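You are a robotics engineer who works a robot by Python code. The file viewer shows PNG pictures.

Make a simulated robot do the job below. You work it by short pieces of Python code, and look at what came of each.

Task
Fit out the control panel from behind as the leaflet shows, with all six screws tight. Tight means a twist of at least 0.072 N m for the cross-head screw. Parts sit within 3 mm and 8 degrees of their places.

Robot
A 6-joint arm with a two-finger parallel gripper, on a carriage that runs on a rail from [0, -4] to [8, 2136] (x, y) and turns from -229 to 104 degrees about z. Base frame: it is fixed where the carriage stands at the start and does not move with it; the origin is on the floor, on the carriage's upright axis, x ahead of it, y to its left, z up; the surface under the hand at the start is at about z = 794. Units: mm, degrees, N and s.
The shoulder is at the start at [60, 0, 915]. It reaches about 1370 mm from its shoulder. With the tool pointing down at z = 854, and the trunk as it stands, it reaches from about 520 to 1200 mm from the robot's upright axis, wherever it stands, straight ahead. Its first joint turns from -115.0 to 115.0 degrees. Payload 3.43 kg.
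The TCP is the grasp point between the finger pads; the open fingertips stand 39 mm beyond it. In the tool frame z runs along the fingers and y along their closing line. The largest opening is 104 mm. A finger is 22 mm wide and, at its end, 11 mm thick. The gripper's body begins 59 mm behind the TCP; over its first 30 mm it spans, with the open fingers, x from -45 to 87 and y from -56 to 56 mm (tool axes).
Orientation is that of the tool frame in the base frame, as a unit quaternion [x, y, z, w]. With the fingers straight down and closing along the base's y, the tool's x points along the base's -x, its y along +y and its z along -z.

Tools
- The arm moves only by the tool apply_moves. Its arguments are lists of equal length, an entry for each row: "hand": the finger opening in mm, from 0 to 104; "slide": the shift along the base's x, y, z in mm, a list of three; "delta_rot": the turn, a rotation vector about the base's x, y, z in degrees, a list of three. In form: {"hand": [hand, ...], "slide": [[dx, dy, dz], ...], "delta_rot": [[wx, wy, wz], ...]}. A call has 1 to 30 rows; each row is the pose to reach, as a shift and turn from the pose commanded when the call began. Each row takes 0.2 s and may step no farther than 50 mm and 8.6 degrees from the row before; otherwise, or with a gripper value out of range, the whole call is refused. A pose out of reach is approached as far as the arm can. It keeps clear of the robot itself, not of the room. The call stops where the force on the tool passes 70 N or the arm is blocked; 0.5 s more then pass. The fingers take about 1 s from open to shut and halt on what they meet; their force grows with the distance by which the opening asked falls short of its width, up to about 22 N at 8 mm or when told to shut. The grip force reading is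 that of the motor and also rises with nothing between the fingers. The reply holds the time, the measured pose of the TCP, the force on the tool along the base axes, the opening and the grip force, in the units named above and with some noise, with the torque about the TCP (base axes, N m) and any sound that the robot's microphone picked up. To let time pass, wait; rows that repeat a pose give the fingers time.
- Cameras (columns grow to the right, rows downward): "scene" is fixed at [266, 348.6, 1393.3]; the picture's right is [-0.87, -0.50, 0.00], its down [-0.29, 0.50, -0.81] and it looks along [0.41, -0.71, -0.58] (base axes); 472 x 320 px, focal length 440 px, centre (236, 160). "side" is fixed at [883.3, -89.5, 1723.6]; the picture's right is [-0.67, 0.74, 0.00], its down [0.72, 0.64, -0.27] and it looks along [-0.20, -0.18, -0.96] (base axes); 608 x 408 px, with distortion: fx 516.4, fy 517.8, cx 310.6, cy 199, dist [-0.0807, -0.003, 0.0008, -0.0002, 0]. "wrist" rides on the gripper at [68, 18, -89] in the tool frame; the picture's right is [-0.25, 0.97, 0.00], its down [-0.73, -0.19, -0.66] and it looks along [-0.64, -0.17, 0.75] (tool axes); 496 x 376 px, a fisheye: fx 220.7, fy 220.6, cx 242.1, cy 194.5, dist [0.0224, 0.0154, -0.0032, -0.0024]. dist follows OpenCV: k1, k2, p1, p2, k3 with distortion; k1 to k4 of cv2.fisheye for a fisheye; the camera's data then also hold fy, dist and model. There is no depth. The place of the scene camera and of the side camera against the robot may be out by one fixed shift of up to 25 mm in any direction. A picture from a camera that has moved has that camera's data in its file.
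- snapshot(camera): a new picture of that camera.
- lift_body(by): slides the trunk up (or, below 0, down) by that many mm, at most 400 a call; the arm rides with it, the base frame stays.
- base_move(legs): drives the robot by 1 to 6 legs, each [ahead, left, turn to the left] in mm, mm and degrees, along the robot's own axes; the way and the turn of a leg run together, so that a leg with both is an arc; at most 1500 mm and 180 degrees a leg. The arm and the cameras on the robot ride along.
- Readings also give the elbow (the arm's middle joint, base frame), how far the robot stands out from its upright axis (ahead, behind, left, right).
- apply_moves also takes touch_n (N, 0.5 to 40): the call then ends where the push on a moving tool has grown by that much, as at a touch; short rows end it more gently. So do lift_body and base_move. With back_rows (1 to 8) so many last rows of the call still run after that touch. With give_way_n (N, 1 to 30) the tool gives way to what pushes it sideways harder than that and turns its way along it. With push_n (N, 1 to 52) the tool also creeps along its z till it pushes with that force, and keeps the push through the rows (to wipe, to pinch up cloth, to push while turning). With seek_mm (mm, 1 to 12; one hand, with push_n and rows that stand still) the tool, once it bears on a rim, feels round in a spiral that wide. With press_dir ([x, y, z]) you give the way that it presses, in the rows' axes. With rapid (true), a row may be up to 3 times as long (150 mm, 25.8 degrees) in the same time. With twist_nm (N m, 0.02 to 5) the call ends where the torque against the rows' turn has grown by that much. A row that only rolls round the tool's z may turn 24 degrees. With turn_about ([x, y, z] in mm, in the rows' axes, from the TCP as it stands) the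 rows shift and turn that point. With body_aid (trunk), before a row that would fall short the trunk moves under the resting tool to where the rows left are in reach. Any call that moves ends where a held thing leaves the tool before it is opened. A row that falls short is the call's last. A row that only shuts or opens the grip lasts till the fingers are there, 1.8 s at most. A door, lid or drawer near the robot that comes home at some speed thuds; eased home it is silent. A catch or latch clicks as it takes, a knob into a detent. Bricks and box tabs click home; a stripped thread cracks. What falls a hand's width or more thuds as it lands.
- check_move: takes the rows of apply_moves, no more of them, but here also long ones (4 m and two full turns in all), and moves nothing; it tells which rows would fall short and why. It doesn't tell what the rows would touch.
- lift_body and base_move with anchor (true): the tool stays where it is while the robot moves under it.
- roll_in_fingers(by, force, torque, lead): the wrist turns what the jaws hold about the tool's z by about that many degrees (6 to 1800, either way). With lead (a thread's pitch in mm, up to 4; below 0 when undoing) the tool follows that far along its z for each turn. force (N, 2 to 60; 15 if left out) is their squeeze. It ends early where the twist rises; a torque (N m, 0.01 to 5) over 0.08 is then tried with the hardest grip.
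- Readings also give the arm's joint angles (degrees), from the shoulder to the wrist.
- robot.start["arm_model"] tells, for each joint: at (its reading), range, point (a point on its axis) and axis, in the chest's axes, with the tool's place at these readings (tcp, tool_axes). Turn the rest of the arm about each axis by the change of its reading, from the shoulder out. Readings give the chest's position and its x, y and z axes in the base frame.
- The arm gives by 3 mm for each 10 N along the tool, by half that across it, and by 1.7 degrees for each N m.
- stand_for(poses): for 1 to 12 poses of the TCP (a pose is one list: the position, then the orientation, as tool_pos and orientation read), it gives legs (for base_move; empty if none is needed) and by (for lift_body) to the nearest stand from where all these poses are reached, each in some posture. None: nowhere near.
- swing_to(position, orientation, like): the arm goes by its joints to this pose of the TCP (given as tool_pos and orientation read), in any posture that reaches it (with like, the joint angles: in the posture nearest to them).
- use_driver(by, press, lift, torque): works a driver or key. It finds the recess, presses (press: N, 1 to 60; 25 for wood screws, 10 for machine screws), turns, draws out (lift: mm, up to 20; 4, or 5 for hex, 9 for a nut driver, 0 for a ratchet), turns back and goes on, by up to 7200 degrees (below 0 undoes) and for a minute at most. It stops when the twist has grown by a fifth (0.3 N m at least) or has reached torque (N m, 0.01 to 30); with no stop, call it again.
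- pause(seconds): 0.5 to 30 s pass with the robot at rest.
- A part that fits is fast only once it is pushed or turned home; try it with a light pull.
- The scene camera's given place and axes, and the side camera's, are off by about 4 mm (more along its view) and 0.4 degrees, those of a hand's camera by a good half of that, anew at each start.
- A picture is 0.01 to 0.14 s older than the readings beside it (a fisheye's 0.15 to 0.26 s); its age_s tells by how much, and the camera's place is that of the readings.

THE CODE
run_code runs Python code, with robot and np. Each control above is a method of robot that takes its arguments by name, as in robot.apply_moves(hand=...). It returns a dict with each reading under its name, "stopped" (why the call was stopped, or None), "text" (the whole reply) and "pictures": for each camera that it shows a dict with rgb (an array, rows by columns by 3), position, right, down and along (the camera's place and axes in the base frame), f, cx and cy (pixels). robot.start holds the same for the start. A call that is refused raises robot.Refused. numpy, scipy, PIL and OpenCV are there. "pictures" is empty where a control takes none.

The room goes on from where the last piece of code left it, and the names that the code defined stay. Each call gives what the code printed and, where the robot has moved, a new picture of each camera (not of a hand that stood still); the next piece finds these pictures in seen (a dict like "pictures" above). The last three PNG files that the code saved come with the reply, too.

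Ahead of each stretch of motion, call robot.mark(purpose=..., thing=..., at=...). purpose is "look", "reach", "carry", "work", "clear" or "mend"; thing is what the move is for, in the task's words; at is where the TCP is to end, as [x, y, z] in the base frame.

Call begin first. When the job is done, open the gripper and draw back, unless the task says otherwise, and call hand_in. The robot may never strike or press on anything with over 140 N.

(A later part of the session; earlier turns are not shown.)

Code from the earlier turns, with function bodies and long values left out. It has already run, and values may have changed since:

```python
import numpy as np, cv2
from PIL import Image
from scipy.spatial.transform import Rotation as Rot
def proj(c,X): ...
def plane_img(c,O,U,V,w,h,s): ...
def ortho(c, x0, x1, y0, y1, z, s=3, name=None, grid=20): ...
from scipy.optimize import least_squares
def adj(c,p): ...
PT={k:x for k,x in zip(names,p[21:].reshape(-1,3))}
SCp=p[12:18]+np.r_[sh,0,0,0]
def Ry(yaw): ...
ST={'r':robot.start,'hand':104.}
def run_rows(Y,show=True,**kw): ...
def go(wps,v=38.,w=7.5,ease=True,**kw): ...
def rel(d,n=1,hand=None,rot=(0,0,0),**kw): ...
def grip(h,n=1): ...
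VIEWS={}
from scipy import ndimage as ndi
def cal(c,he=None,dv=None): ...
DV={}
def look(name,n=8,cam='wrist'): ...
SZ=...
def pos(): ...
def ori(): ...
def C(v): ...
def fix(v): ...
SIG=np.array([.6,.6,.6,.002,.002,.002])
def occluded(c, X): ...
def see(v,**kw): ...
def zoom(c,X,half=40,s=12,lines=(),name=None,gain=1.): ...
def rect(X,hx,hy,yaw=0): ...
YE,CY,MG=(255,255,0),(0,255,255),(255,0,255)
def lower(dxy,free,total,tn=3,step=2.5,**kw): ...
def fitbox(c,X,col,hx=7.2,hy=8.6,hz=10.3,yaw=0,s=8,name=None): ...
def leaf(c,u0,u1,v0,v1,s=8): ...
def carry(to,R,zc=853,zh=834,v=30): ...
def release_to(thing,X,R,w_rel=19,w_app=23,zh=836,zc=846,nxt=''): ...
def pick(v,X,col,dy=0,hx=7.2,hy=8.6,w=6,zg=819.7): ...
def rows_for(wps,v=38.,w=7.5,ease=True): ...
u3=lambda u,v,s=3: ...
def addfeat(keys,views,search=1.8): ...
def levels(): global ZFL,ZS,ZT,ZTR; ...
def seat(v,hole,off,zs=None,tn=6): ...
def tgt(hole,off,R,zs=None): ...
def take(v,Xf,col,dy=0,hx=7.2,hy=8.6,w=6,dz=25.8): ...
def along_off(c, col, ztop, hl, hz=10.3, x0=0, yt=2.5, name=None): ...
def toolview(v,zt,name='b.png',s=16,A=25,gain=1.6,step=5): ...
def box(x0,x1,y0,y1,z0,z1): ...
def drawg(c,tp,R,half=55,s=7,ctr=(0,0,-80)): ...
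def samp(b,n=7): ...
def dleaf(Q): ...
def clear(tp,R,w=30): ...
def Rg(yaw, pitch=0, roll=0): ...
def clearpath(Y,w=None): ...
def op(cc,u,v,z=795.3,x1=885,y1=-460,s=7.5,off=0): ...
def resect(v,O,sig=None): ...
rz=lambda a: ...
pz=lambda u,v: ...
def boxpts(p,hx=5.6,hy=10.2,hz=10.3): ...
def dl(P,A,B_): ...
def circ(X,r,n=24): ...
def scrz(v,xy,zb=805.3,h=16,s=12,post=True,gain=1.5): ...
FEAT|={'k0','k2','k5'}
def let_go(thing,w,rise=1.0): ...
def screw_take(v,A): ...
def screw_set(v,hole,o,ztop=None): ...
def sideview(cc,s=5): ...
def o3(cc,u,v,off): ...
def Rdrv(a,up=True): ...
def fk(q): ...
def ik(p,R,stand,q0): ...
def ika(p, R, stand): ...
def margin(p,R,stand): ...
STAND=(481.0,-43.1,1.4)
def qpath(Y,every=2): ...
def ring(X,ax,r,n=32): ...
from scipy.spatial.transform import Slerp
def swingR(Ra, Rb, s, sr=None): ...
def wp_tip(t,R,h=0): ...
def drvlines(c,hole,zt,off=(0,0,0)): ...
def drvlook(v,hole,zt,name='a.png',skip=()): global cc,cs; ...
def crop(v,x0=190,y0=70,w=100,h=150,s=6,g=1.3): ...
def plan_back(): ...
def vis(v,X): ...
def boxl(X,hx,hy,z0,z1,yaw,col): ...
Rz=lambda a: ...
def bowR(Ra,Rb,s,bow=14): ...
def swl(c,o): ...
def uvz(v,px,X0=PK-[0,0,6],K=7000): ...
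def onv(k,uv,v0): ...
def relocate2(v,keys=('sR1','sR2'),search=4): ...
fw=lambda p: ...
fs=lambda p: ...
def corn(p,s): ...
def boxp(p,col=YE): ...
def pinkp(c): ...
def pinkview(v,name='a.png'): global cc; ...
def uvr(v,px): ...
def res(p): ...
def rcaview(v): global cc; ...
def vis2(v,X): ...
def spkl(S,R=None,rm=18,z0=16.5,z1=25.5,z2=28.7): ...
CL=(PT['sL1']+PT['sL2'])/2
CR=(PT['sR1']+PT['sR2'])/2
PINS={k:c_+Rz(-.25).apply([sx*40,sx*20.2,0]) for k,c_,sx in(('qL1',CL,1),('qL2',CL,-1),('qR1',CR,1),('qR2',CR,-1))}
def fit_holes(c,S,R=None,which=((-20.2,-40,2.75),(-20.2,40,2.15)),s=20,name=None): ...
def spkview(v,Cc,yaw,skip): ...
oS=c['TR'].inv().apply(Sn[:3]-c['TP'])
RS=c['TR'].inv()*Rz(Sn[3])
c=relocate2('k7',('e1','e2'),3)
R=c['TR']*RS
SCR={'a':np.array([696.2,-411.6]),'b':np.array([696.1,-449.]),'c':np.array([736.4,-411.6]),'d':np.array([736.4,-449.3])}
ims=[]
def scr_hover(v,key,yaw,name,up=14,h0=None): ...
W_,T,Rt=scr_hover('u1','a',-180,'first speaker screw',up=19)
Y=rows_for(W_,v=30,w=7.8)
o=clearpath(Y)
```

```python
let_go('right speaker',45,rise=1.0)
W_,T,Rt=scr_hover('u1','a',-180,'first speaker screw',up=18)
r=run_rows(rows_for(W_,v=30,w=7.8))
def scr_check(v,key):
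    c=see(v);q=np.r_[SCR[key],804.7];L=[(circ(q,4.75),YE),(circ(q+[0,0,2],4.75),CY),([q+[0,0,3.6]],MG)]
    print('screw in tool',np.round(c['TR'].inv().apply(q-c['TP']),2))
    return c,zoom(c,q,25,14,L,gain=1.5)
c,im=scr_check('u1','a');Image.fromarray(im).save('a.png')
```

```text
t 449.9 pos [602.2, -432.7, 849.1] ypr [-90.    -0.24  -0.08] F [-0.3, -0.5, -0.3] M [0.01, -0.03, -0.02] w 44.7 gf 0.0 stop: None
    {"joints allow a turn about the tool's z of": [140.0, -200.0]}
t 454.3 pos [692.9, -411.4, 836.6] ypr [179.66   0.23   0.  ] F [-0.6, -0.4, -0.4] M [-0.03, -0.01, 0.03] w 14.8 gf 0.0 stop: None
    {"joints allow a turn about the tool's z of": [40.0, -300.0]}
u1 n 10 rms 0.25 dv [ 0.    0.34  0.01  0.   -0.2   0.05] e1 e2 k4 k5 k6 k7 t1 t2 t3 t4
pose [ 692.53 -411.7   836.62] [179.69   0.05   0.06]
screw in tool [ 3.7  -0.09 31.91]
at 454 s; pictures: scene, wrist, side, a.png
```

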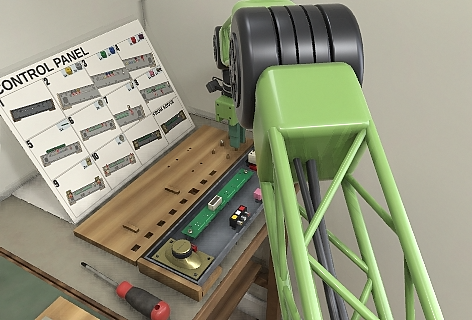

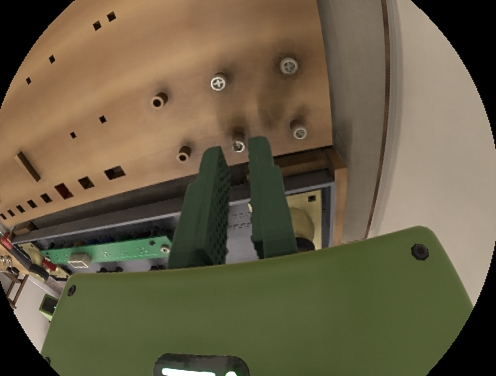

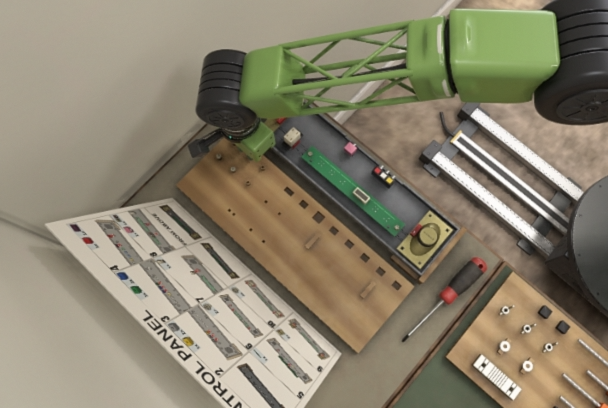

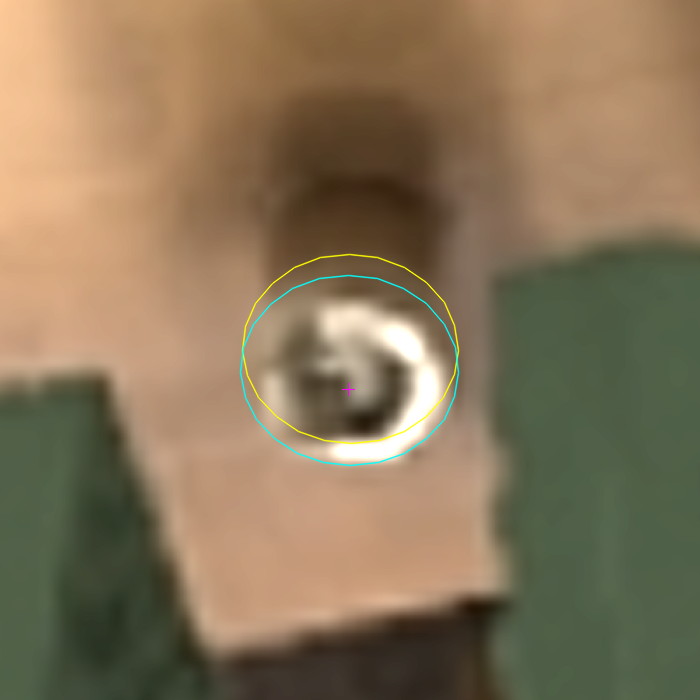

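```python
def scr_take(v,key,T):
    go([(T,None,None)],v=6,touch_n=4,ease=False);c=see(v+'a')
    if c['TP'][2]>824.6: rel([0,0,823.6-c['TP'][2]],1)
    grip(2);c=see(v+'g');o=c['TR'].inv().apply(np.r_[SCR[key],804.7]-c['TP']);print('off',np.round(o,2));o[1]=-0.3
    im=toolview(v+'g',o[2]-2,None,s=26,A=14,gain=1.8);cv2.circle(im,(int((o[0]+14)*26),int((o[1]+14)*26)),int(4.75*26),(0,255,255),1);Image.fromarray(im).save('a.png');return o
oC=scr_take('u1','a',T)
```

```text
t 455.4 pos [692.6, -412.9, 823.0] ypr [179.66   0.23   0.  ] F [0.6, 0.4, -0.1] M [-0.03, 0.03, -0.03] w 14.8 gf 0.0 stop: None
    {"joints allow a turn about the tool's z of": [40.0, -300.0]}
u1a n 9 rms 0.25 dv [ 0.26  0.23  0.15  0.07 -0.12  0.04] e1 e2 k5 k6 k7 t1 t2 t3 t4
pose [ 692.15 -412.76  823.75] [179.73   0.04   0.11]
t 455.9 pos [692.4, -410.8, 823.7] ypr [179.77   0.23   0.12] F [-0.8, 3.9, -0.5] M [0.07, 0.0, 0.02] w 9.1 gf 21.6 stop: None
    {'mean force': [-0.19, 1.83, 0.15], "joints allow a turn about the tool's z of": [40.0, -300.0]}
u1g n 9 rms 0.30 dv [ 0.04 -0.44 -0.27 -0.01 -0.14  0.01] e1 e2 k5 k6 k7 t1 t2 t3 t4
pose [ 691.99 -412.22  823.23] [179.73   0.09   0.16]
off [ 4.24 -0.59 18.53]
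at 456 s; pictures: scene, wrist, side, a.png
```

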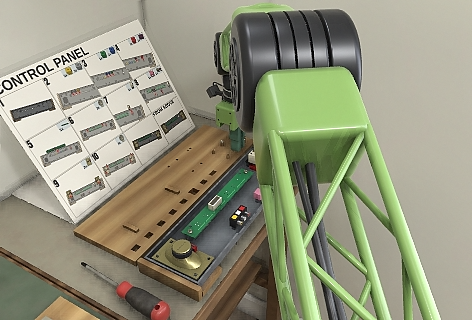

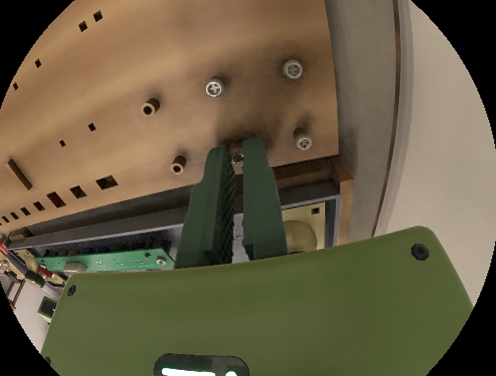

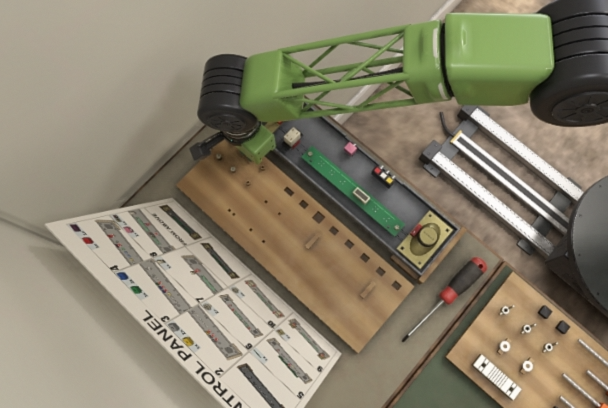

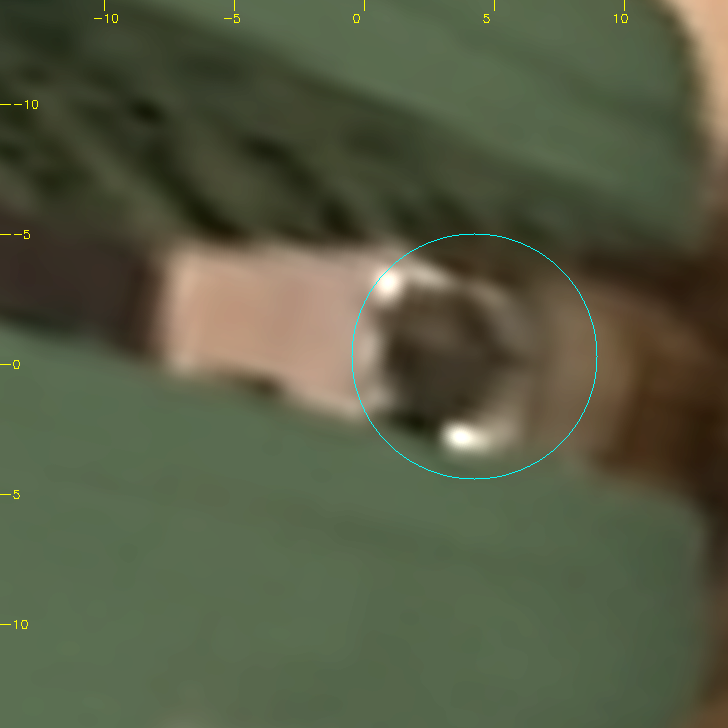

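```python
def scr_carry(hole,o,R,name,zc=872):
    E=np.r_[PT[hole][:2]-R.apply(o)[:2],PT[hole][2]+2+3.5+8.5+o[2]];pA=pos();RA=ori();u=(E-pA)*[1,1,0];Ld=np.linalg.norm(u);u/=Ld
    robot.mark(purpose='carry',thing=name,at=[float(E[0]),float(E[1]),float(E[2]-8)]);k=min(14,Ld*.2)
    W=[(pA+[0,0,13],RA,None),(np.r_[pA[:2]+u[:2]*k,zc-6],RA,None),(np.r_[(pA[:2]+E[:2])/2,zc+3],R,None),(np.r_[E[:2]-u[:2]*k*.7,zc-2],R,None),(E+[0,0,12],R,None),(E,R,None)]
    Y=rows_for(W,v=28,w=7.8);qpath(Y);clearpath(Y);return run_rows(Y)
for k in ('L1','L2','R1','R2'): PT['h'+k]=PT['s'+k]+[0,0,2.0];SZ['h'+k]=(2.75,2.75)
def scr_look(v,hole,o,extra=()):
    c=see(v);Hh=c['TP']+c['TR'].apply(o);tp_=c['TP']+c['TR'].apply(o+[0,0,8.5]);hk='h'+hole[1:]
    print('tip-hole',np.round(tp_-PT[hole],2))
    L=[(circ(Hh,4.55),YE),(circ(tp_,2.0),CY),(rect(PT[hk],2.8,2.8),MG),(circ(PT[hole],2.2),(0,255,0))]
    Image.fromarray(np.hstack([zoom(c,tp_+[0,0,2],20,22,L,gain=2.0),zoom(c,tp_+[0,0,2],20,22,[],gain=2.0)])).save('a.png');return c,tp_
scr_carry('sR2',oC,Ry(-180.2),'first speaker screw')
c,tp_=scr_look('u2','sR2',oC)
```

```text
min margin [ 10.5  71.8  49.6 164.   47.7  44.5] max step [1.3 1.9 4.  0.  2.2 1.3] end [ 16.  55.  70.   0.  56. 121.]
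min wall 55.1 leaf 123.8 bodyz 895
t 458.5 pos [557.9, -412.3, 839.3] ypr [179.66   0.23   0.  ] F [-0.9, -0.3, -0.2] M [0.0, -0.04, 0.0] w 9.1 gf 20.9 stop: None
    {"joints allow a turn about the tool's z of": [50.0, -290.0]}
too few []
tip-hole [-0.08  0.24  5.67]
at 458 s; pictures: scene, wrist, side, a.png
```

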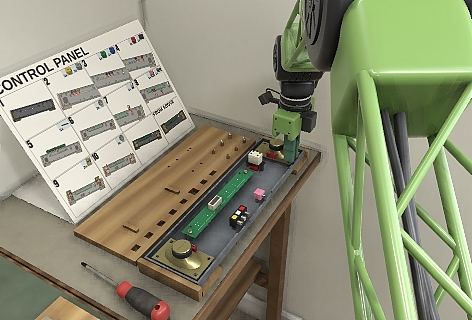

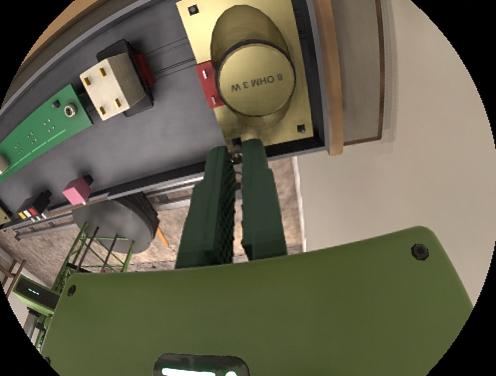

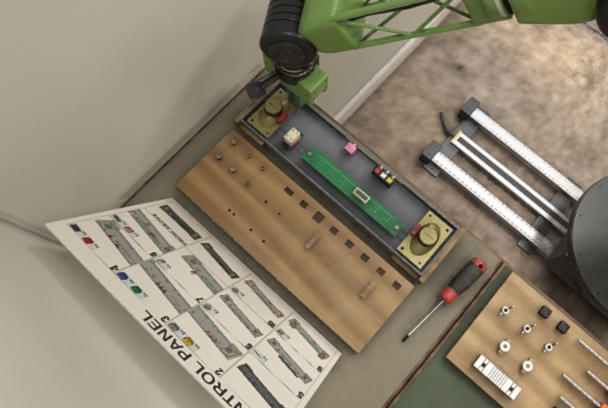

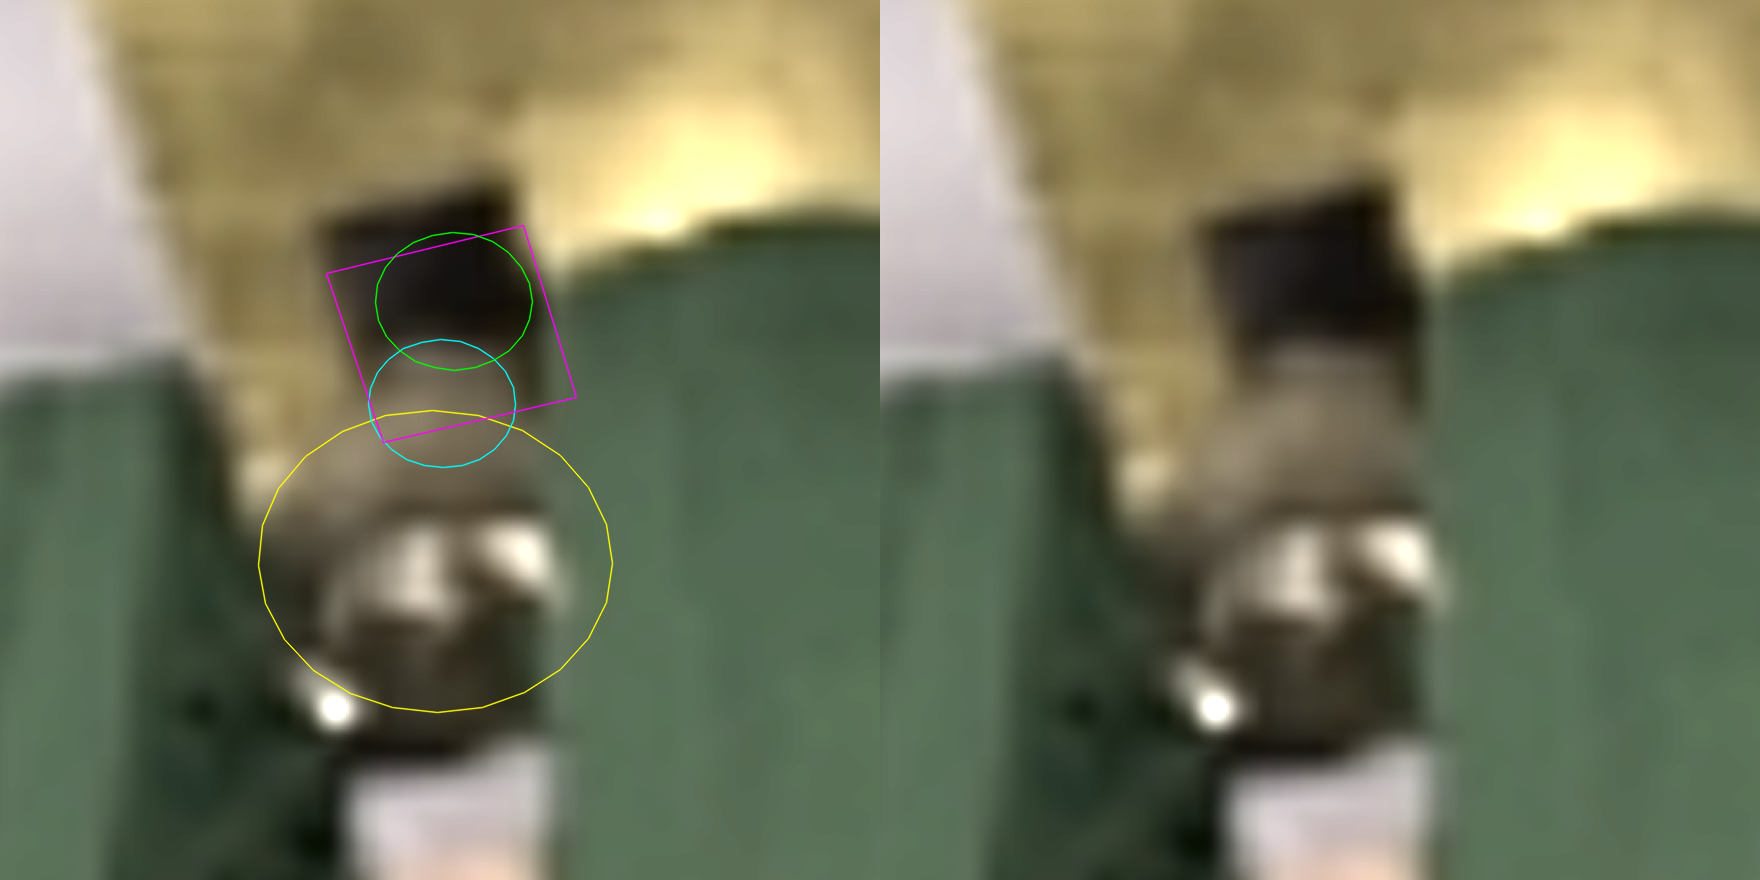

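```python
SPK={'L':np.r_[CL[:2],CL[2]+2,-90.0],'R':np.r_[CR[:2],CR[2]+2,89.8]}
def spk_edges(S):
    R=Rz(S[3]);o=np.array(S[:3]);P_=[];N_=[]
    for x,y,h in((20,40,2.8),(-20,-40,2.8),(20,-40,2.25),(-20,40,2.25),(0,0,None)):
        hx,hy=(h,h) if h else (27.1,47.1)
        for n,t,L_ in(((1,0),(0,1),hy),((-1,0),(0,1),hy),((0,1),(1,0),hx),((0,-1),(1,0),hx)):
            for s_ in (np.linspace(-.6,.6,4) if h else np.linspace(-.93,.93,22)):
                q=np.array([x+n[0]*hx+t[0]*s_*L_,y+n[1]*hy+t[1]*s_*L_,0]);P_.append(o+R.apply(q));N_.append(R.apply([n[0],n[1],0])*(-1 if h else 1))
    return np.array(P_),np.array(N_)
def spk_locate(v,side,avoid=None):
    S=SPK[side];P_,N_=spk_edges(S);DV[v]=np.zeros(6);rgb=VIEWS[v]['rgb'].astype(float)
    yel=(rgb[...,0]+rgb[...,1])/2-rgb[...,2];lum=rgb.mean(2);Sg=np.zeros(len(P_))
    for it,w_ in enumerate((3.0,1.6,1.2)):
        c=C(v);ts=np.linspace(-w_,w_,41);Q=[];I_=[]
        for i,(p_,n_) in enumerate(zip(P_,N_)):
            X=p_+ts[:,None]*n_;uv=proj(c,X)
            if uv.min()<2 or uv[:,0].max()>493 or uv[:,1].max()>373 or np.hypot(*(uv-[c['cx'],c['cy']]).T).max()>250: continue
            if occluded(c,X[0]) or occluded(c,X[-1]): continue
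            d=c['position']-p_
            if any(np.linalg.norm((p_+d*(z/d[2]))[:2]-S[:2])<20 for z in (16,22,29)): continue
            ql=Rz(S[3]).inv().apply(p_-S[:3])
            if ql[0]>25 and abs(ql[1])<22: continue
            if avoid is not None and np.linalg.norm(proj(c,p_)-avoid[0])<avoid[1]: continue
            g=ndi.map_coordinates(lum,uv[:,::-1].T,order=1);y_=ndi.map_coordinates(yel,uv[:,::-1].T,order=1)
            if y_[:6].mean()<18 or g[:6].mean()-g[-6:].mean()<20: continue
            dg=-np.gradient(ndi.gaussian_filter1d(g,2.5));k=dg.argmax()
            if k<3 or k>37: continue
            m=dg>dg[k]*.5;m&=abs(np.arange(41)-k)<12;Q.append(proj(c,p_+n_*((dg*ts)[m].sum()/dg[m].sum())));I_.append(i)
        Q=np.array(Q);I_=np.array(I_)
        def f(x):
            k=cal(VIEWS[v],dv=x);a=proj(k,P_[I_]);t=proj(k,P_[I_]+np.cross(N_[I_],[0,0,1])*.1)-a;t/=np.linalg.norm(t,axis=1)[:,None]
            return np.r_[((Q-a)[:,0]*t[:,1]-(Q-a)[:,1]*t[:,0])/0.5,x/SIG]
        s=least_squares(f,DV[v],loss='cauchy',x_scale=SIG);DV[v]=s.x
    print(v,'edges',len(I_),'med',np.round(np.median(abs(s.fun[:-6]))*.5,2),'dv',np.round(np.r_[s.x[:3],np.degrees(s.x[3:])],2));fix(v);return C(v)
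def scr_look(v,hole,o,new=True):
    if new: look(v)
    c=C(v) if v in DV else cal(VIEWS[v]);c=spk_locate(v,hole[1],avoid=(proj(c,c['TP']+c['TR'].apply(o+[0,0,2])),11))
    Hh=c['TP']+c['TR'].apply(o);tp_=c['TP']+c['TR'].apply(o+[0,0,8.5]);hk='h'+hole[1:]
    print('tip-hole',np.round(tp_-PT[hole],2))
    L=[(circ(Hh,4.55),YE),(circ(tp_,2.0),CY),(rect(PT[hk],2.8,2.8),MG),(circ(PT[hole],2.2),(0,255,0))]
    Image.fromarray(np.hstack([zoom(c,tp_+[0,0,2],20,22,L,gain=2.0),zoom(c,np.r_[SPK[hole[1]][:3]],110,4,spkl(SPK[hole[1]]),gain=1.4)])).save('a.png');return c,tp_
c,tp_=scr_look('u2','sR2',oC,new=False)
```

```text
u2 edges 74 med 0.14 dv [-0.79 -0.42  1.91 -0.01 -0.   -0.08]
pose [ 556.43 -413.08  841.21] [179.55   0.2    0.05]
tip-hole [-0.87 -0.19  7.58]
at 458 s; pictures: a.png
```

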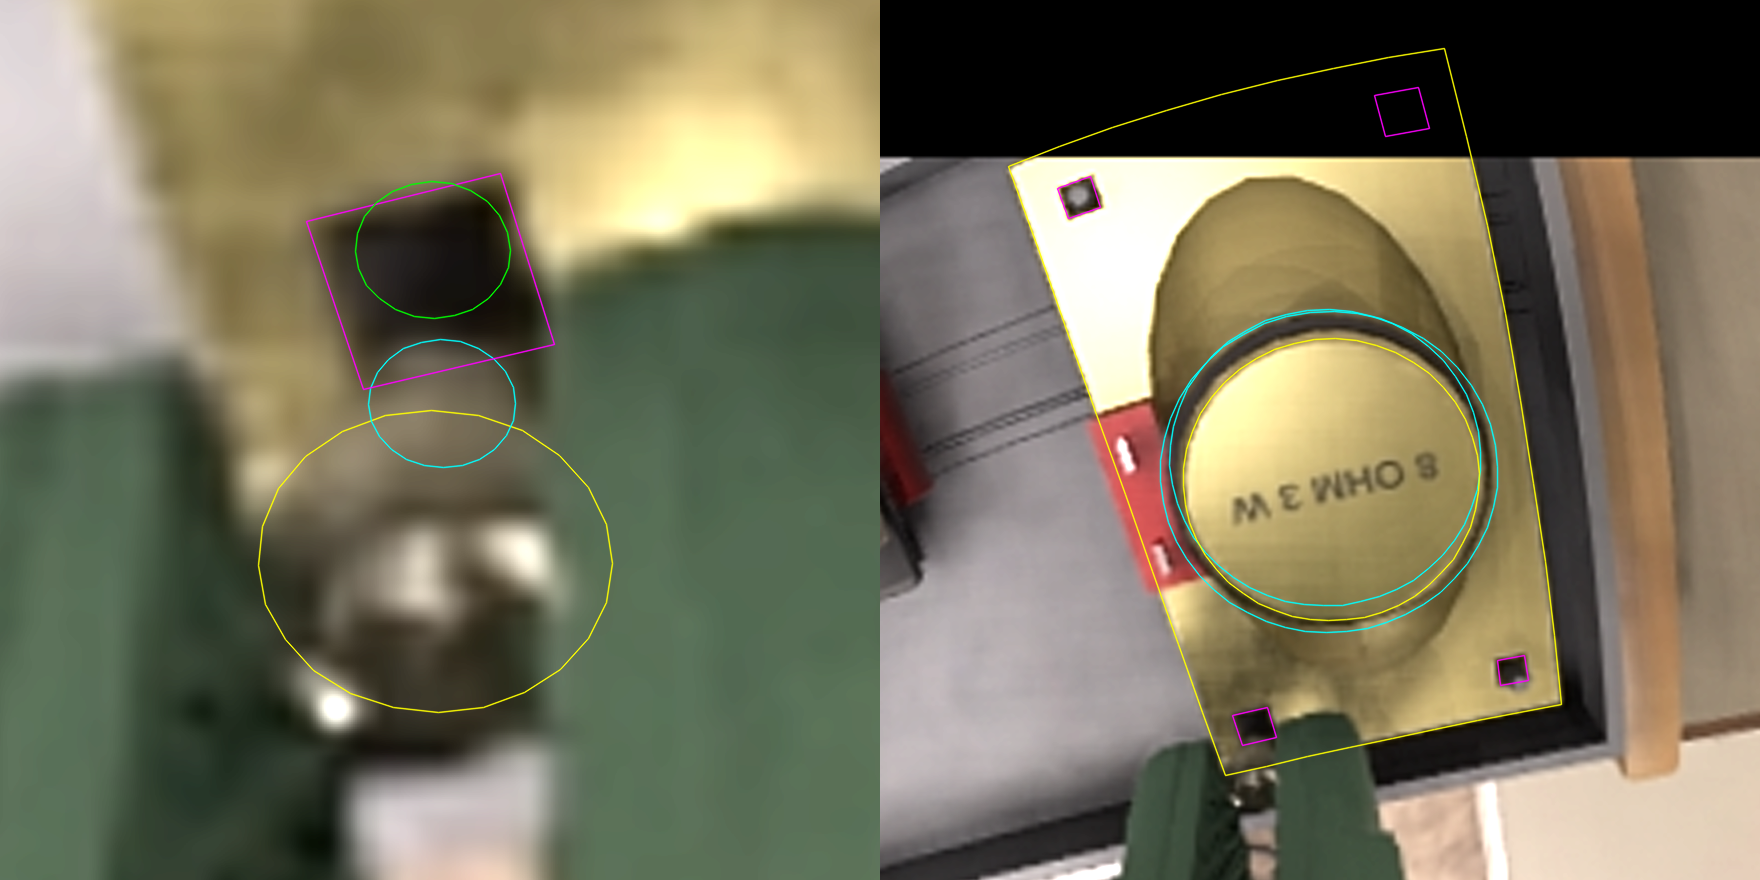

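```python
d=(PT['sR2']-tp_)[:2]+[0,-0.15];gap=tp_[2]-PT['sR2'][2]
r=lower(d,gap-4,gap+4,tn=2.5,step=1.1)
c,tp_=scr_look('u3','sR2',oC)
```

```text
t 460.1 pos [558.6, -412.3, 833.8] ypr [179.66   0.23   0.  ] F [-0.6, 0.5, 0.0] M [-0.02, 0.01, 0.03] w 9.1 gf 22.3 stop: stopped in row 6: the force on the tool changed by as much as was asked; the commanded pose now lies on the row's line, as far along as the tool got
    {"joints allow a turn about the tool's z of": [50.0, -290.0], 'stopped in row 6': "the force on the tool changed by as much as was asked; the commanded pose now lies on the row's line, as far along as the tool got"}
u3 edges 67 med 0.14 dv [-0.72 -0.62  0.85 -0.02  0.01 -0.11]
pose [ 557.37 -412.46  834.11] [179.5    0.23   0.02]
tip-hole [0.06 0.41 0.48]
at 460 s; pictures: scene, wrist, side, a.png
```

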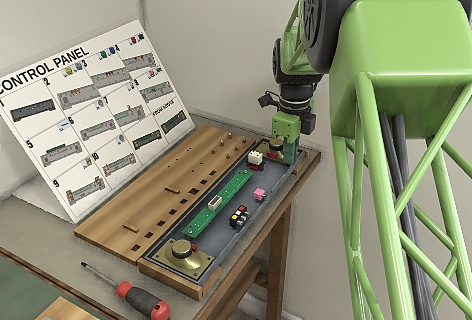

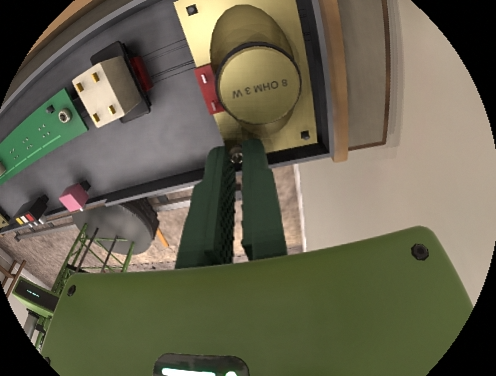

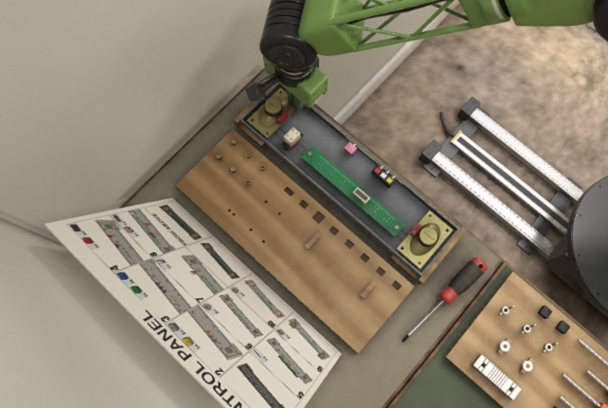

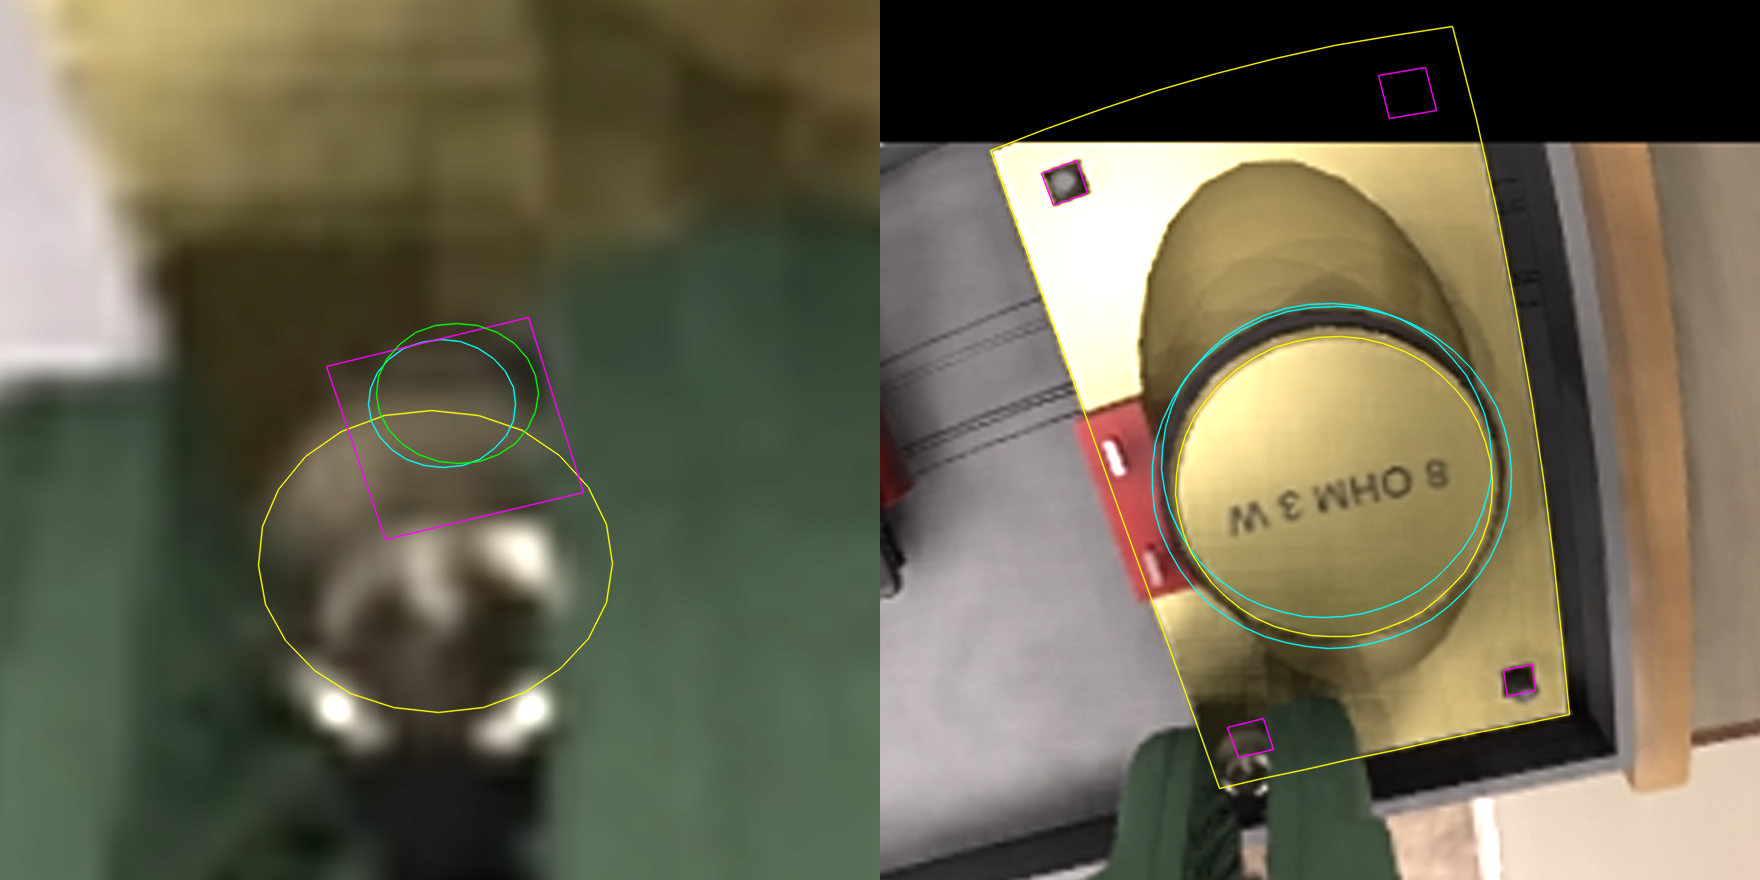

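```python
r=lower([0,-0.6],-0.3,4.5,tn=2.5,step=0.8)
c,tp_=scr_look('u4','sR2',oC)
```

```text
t 461.4 pos [558.4, -413.6, 833.7] ypr [179.66   0.23   0.  ] F [-0.4, -0.1, 0.4] M [-0.03, -0.01, -0.01] w 9.1 gf 22.0 stop: stopped in row 4: the force on the tool changed by as much as was asked; the commanded pose now lies on the row's line, as far along as the tool got
    {"joints allow a turn about the tool's z of": [50.0, -290.0], 'stopped in row 4': "the force on the tool changed by as much as was asked; the commanded pose now lies on the row's line, as far along as the tool got"}
u4 edges 67 med 0.09 dv [-0.01  0.99  0.56 -0.01 -0.   -0.14]
pose [ 557.84 -413.25  834.1 ] [179.51   0.2    0.  ]
tip-hole [ 0.54 -0.38  0.48]
at 461 s; pictures: scene, wrist, side, a.png
```

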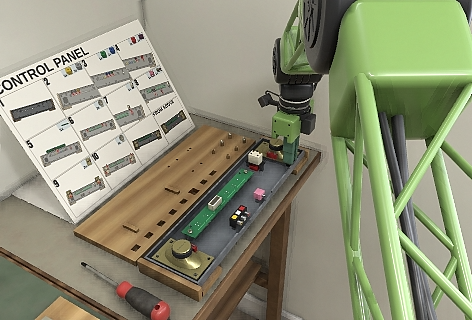

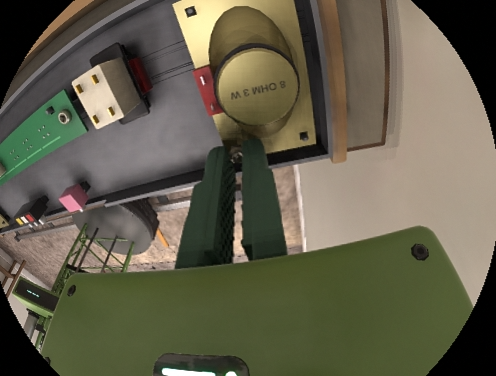

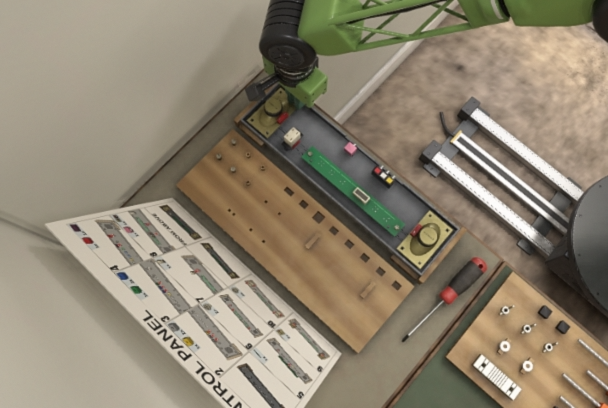

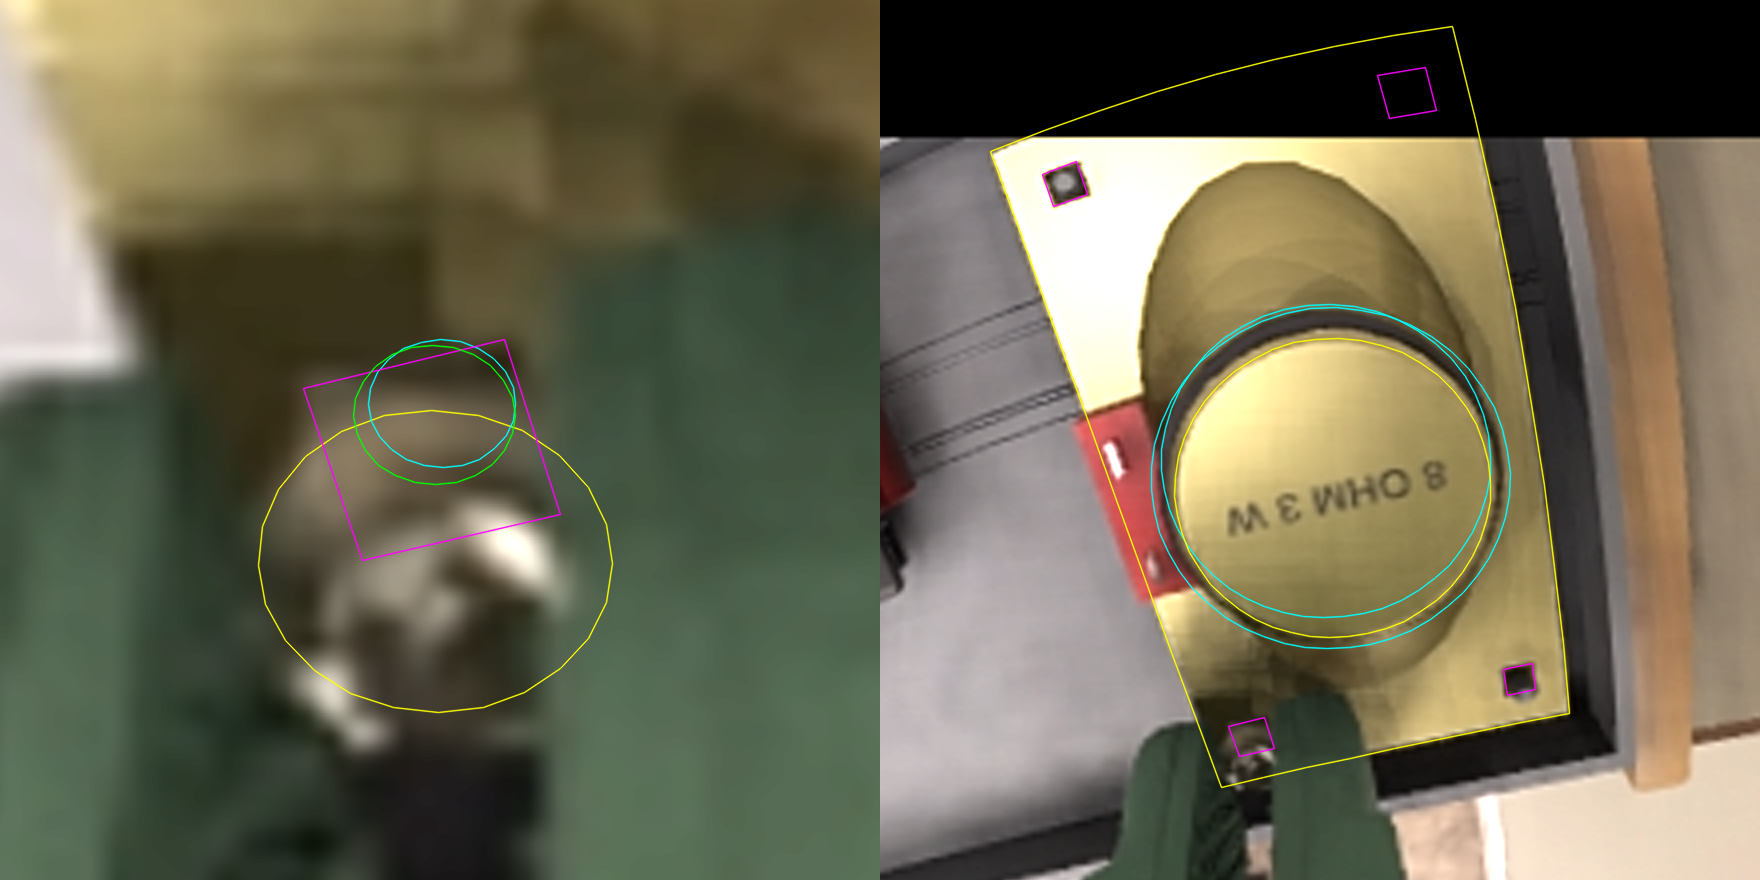

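```python
DVk=DV['k7'].copy();fx=ST['r'].get('fix');c7=spk_locate('k7','R');ST['r']['fix']=fx
def prof(c,P0,n,z,ts=np.linspace(-6,6,121),along=np.linspace(-6,6,13)):
    n=np.array(n,float);t=np.cross(n,[0,0,1]);lum=c['rgb'].astype(float).mean(2);G=0
    for a in along:
        uv=proj(c,np.r_[P0,z]+ts[:,None]*n+a*t);G=G+ndi.map_coordinates(lum,uv[:,::-1].T,order=1)
    return ts,G/len(along)
def edge(c,P0,n,z,w=2.2):
    ts,G=prof(c,P0,n,z);dg=np.gradient(ndi.gaussian_filter1d(G,2));dg[abs(ts)>w]=0;k=dg.argmax();return round(ts[k],2),round(dg[k],1)
for z in (812,813,814):
    print(z,'y-wall',[edge(k,[585,-465.3],[0,-1,0],z) for k in (C('u4'),C('u3'),C('u2'))],[edge(k,[644,-465.6],[0,-1,0],z) for k in (c7,)],[edge(k,[585,-465.3],[0,-1,0],z) for k in (C('p1'),C('p2'))])
    print(z,'x-wall',[edge(k,[549,-450],[-1,0,0],z) for k in (C('u4'),C('u3'),C('p2'))],[edge(k,[549.4,-330],[-1,0,0],z) for k in (C('p11'),C('p9'),C('u4'),C('w4'))])
ims=[zoom(C(v),C(v)['TP']+C(v)['TR'].apply(oC+[0,0,1]),13,23,[],gain=2.6)[:598,:598] for v in ('u2','u3','u4')]
cc=adj(look('s',12,'scene'),SCp);c=C('u4')
ft=[[c['TP']+c['TR'].apply([x,y,19.8]) for x,y in((11,4.6*s_),(11,15.6*s_),(-11,15.6*s_),(-11,4.6*s_))] for s_ in(1,-1)]
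i2=[zoom(cc,PT['sR2']+[0,0,8],12,25,L_,gain=1.8)[:598,:598] for L_ in ([(f_,CY) for f_ in ft]+[([[546,-380,813.3],[546,-460,813.3]],YE)],[])]
Image.fromarray(np.vstack([np.hstack(ims),np.hstack(i2+[i2[1]*0])])).save('a.png')
```

```text
k7 edges 81 med 0.14 dv [-0.49 -0.2   0.63  0.02  0.01 -0.16]
pose [ 601.46 -433.3   850.77] [-90.15  -0.16   0.11]
812 y-wall [(np.float64(1.0), np.float64(4.2)), (np.float64(1.2), np.float64(4.4)), (np.float64(1.1), np.float64(5.0))] [(np.float64(0.6), np.float64(2.3))] [(np.float64(0.6), np.float64(2.9)), (np.float64(0.7), np.float64(2.8))]
812 x-wall [(np.float64(1.5), np.float64(6.6)), (np.float64(1.6), np.float64(6.6)), (np.float64(1.2), np.float64(6.8))] [(np.float64(0.4), np.float64(4.0)), (np.float64(0.4), np.float64(3.5)), (np.float64(1.3), np.float64(6.7)), (np.float64(0.8), np.float64(6.0))]
813 y-wall [(np.float64(0.7), np.float64(4.2)), (np.float64(0.9), np.float64(4.4)), (np.float64(0.8), np.float64(5.0))] [(np.float64(-0.1), np.float64(2.4))] [(np.float64(0.0), np.float64(2.8)), (np.float64(0.0), np.float64(2.8))]
813 x-wall [(np.float64(0.9), np.float64(6.7)), (np.float64(0.9), np.float64(6.6)), (np.float64(0.4), np.float64(6.8))] [(np.float64(0.8), np.float64(4.0)), (np.float64(0.7), np.float64(3.5)), (np.float64(0.6), np.float64(6.7)), (np.float64(0.1), np.float64(6.0))]
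814 y-wall [(np.float64(0.4), np.float64(4.3)), (np.float64(0.6), np.float64(4.4)), (np.float64(0.5), np.float64(5.0))] [(np.float64(-0.9), np.float64(2.4))] [(np.float64(-0.5), np.float64(2.9)), (np.float64(-0.8), np.float64(2.8))]
814 x-wall [(np.float64(0.2), np.float64(6.8)), (np.float64(0.2), np.float64(6.6)), (np.float64(-0.4), np.float64(7.0))] [(np.float64(1.3), np.float64(4.0)), (np.float64(1.1), np.float64(3.6)), (np.float64(-0.1), np.float64(6.9)), (np.float64(-0.6), np.float64(6.1))]
at 461 s; pictures: a.png
```

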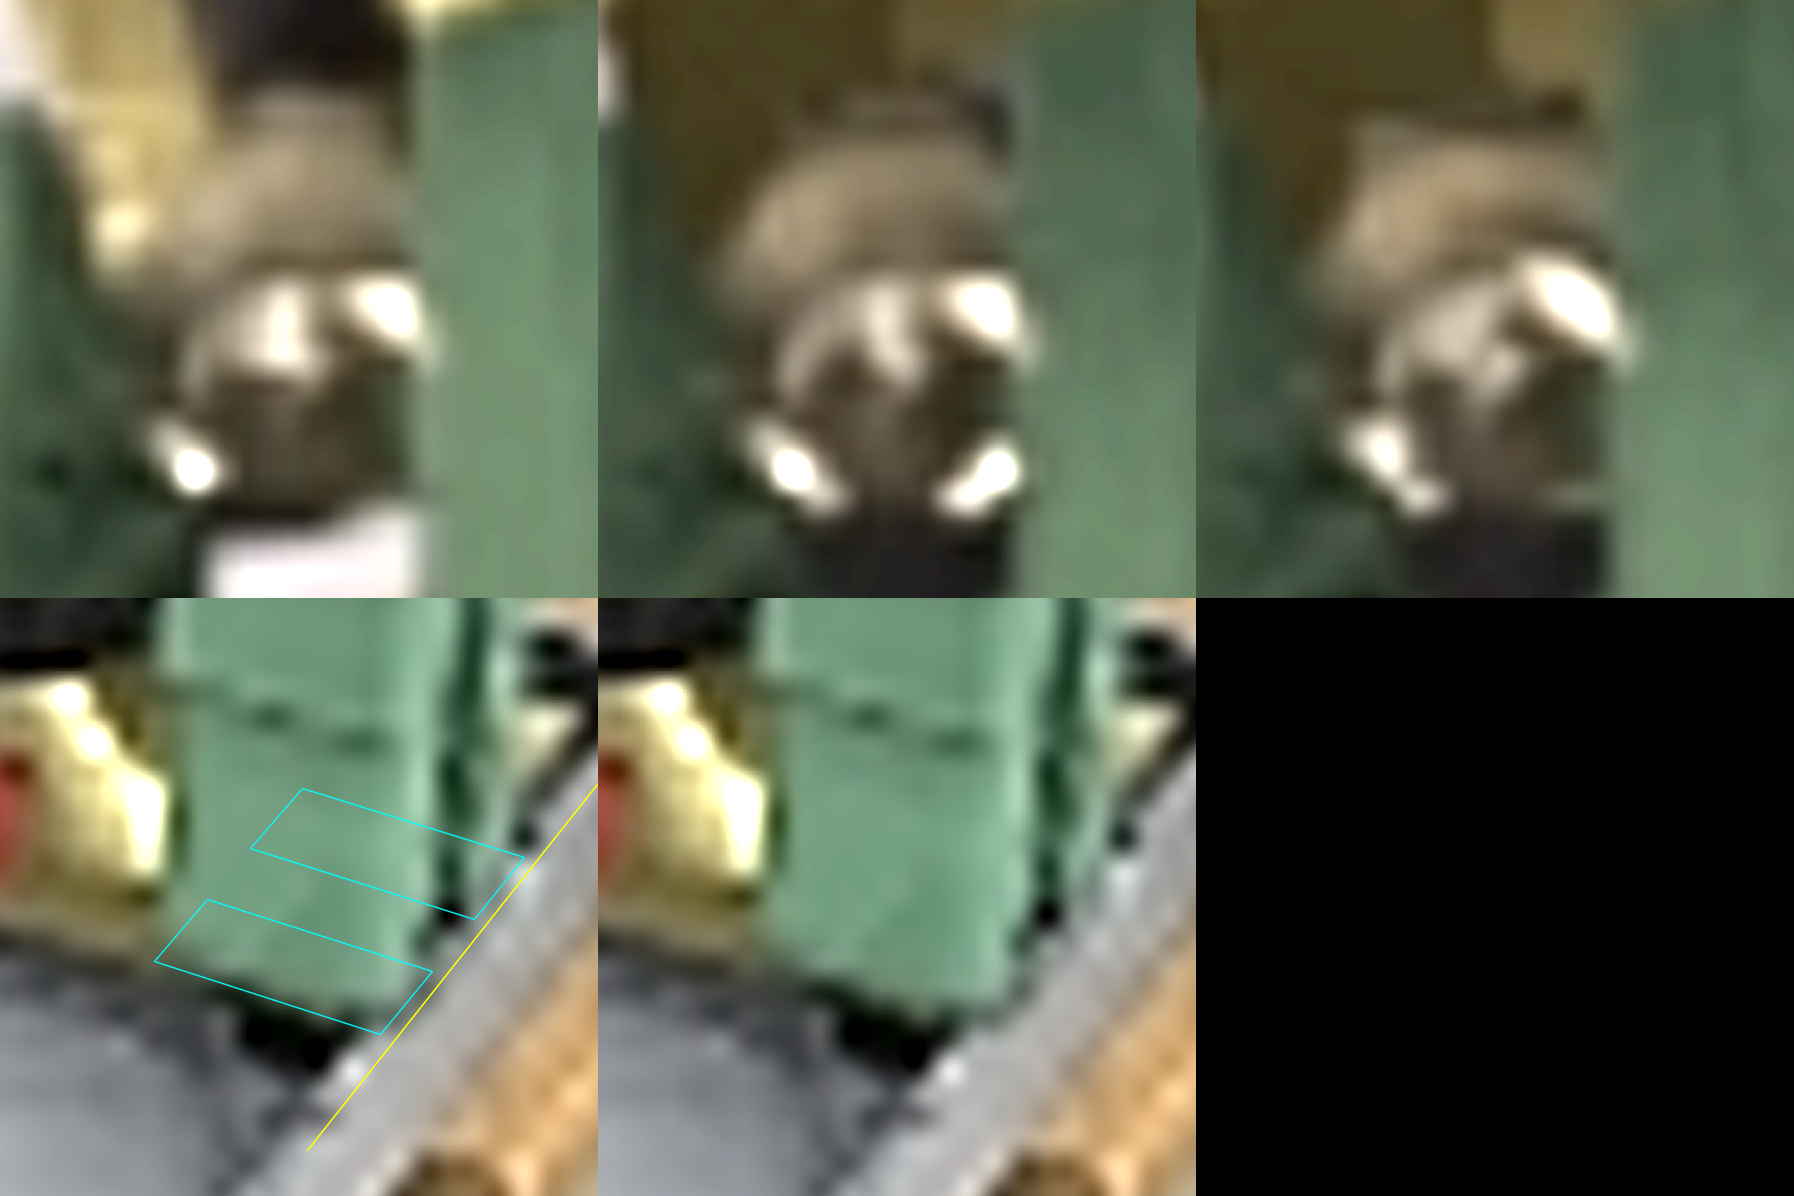

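```python
def bossview(v,hole,A=6,s=50):
    X=PT[hole];im=plane_img(C(v),[X[0]+A,X[1]+A,X[2]],[0,-1,0],[-1,0,0],2*A,2*A,s).astype(float).mean(2)
    lo=np.percentile(im[150:450,150:450],2);im=np.clip((im-lo)*7,0,255).astype(np.uint8);im=np.repeat(im[...,None],3,2).copy()
    cv2.circle(im,(A*s,A*s),int(2.2*s),(0,255,0),1);cv2.drawMarker(im,(A*s,A*s),(0,255,0),cv2.MARKER_CROSS,14,1);return im[:598,:598]
fx=ST['r'].get('fix');spk_locate('k3','L');ST['r']['fix']=fx
ims=[bossview('u2','sR2'),bossview('k7','sR2'),bossview('k7','sR1'),bossview('k3','sL2'),bossview('k3','sL1'),bossview('p1','sR2')]
Image.fromarray(np.vstack([np.hstack(ims[:3]),np.hstack(ims[3:])])).save('a.png')
ims=[]
for v in ('u2','u3','u4'):
    for k in ('qR1',):
        X=CR+Rz(-.2).apply([40,20,2]);im=plane_img(C(v),[X[0]+6,X[1]+6,X[2]],[0,-1,0],[-1,0,0],12,12,50).copy();cv2.drawMarker(im,(300,300),(0,255,0),cv2.MARKER_CROSS,14,1);ims.append(im[:598,:598]);print(np.round(C(v)['position']-X))
Image.fromarray(np.hstack(ims)).save('b.png')
```

```text
k3 edges 94 med 0.12 dv [ 0.4  -0.43 -0.17 -0.   -0.02  0.05]
pose [602.86 -64.51 850.23] [-90.18   0.07  -0.05]
[-19. -20. 122.]
[-18. -19. 114.]
[-18. -20. 114.]
at 461 s; pictures: a.png, b.png
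```

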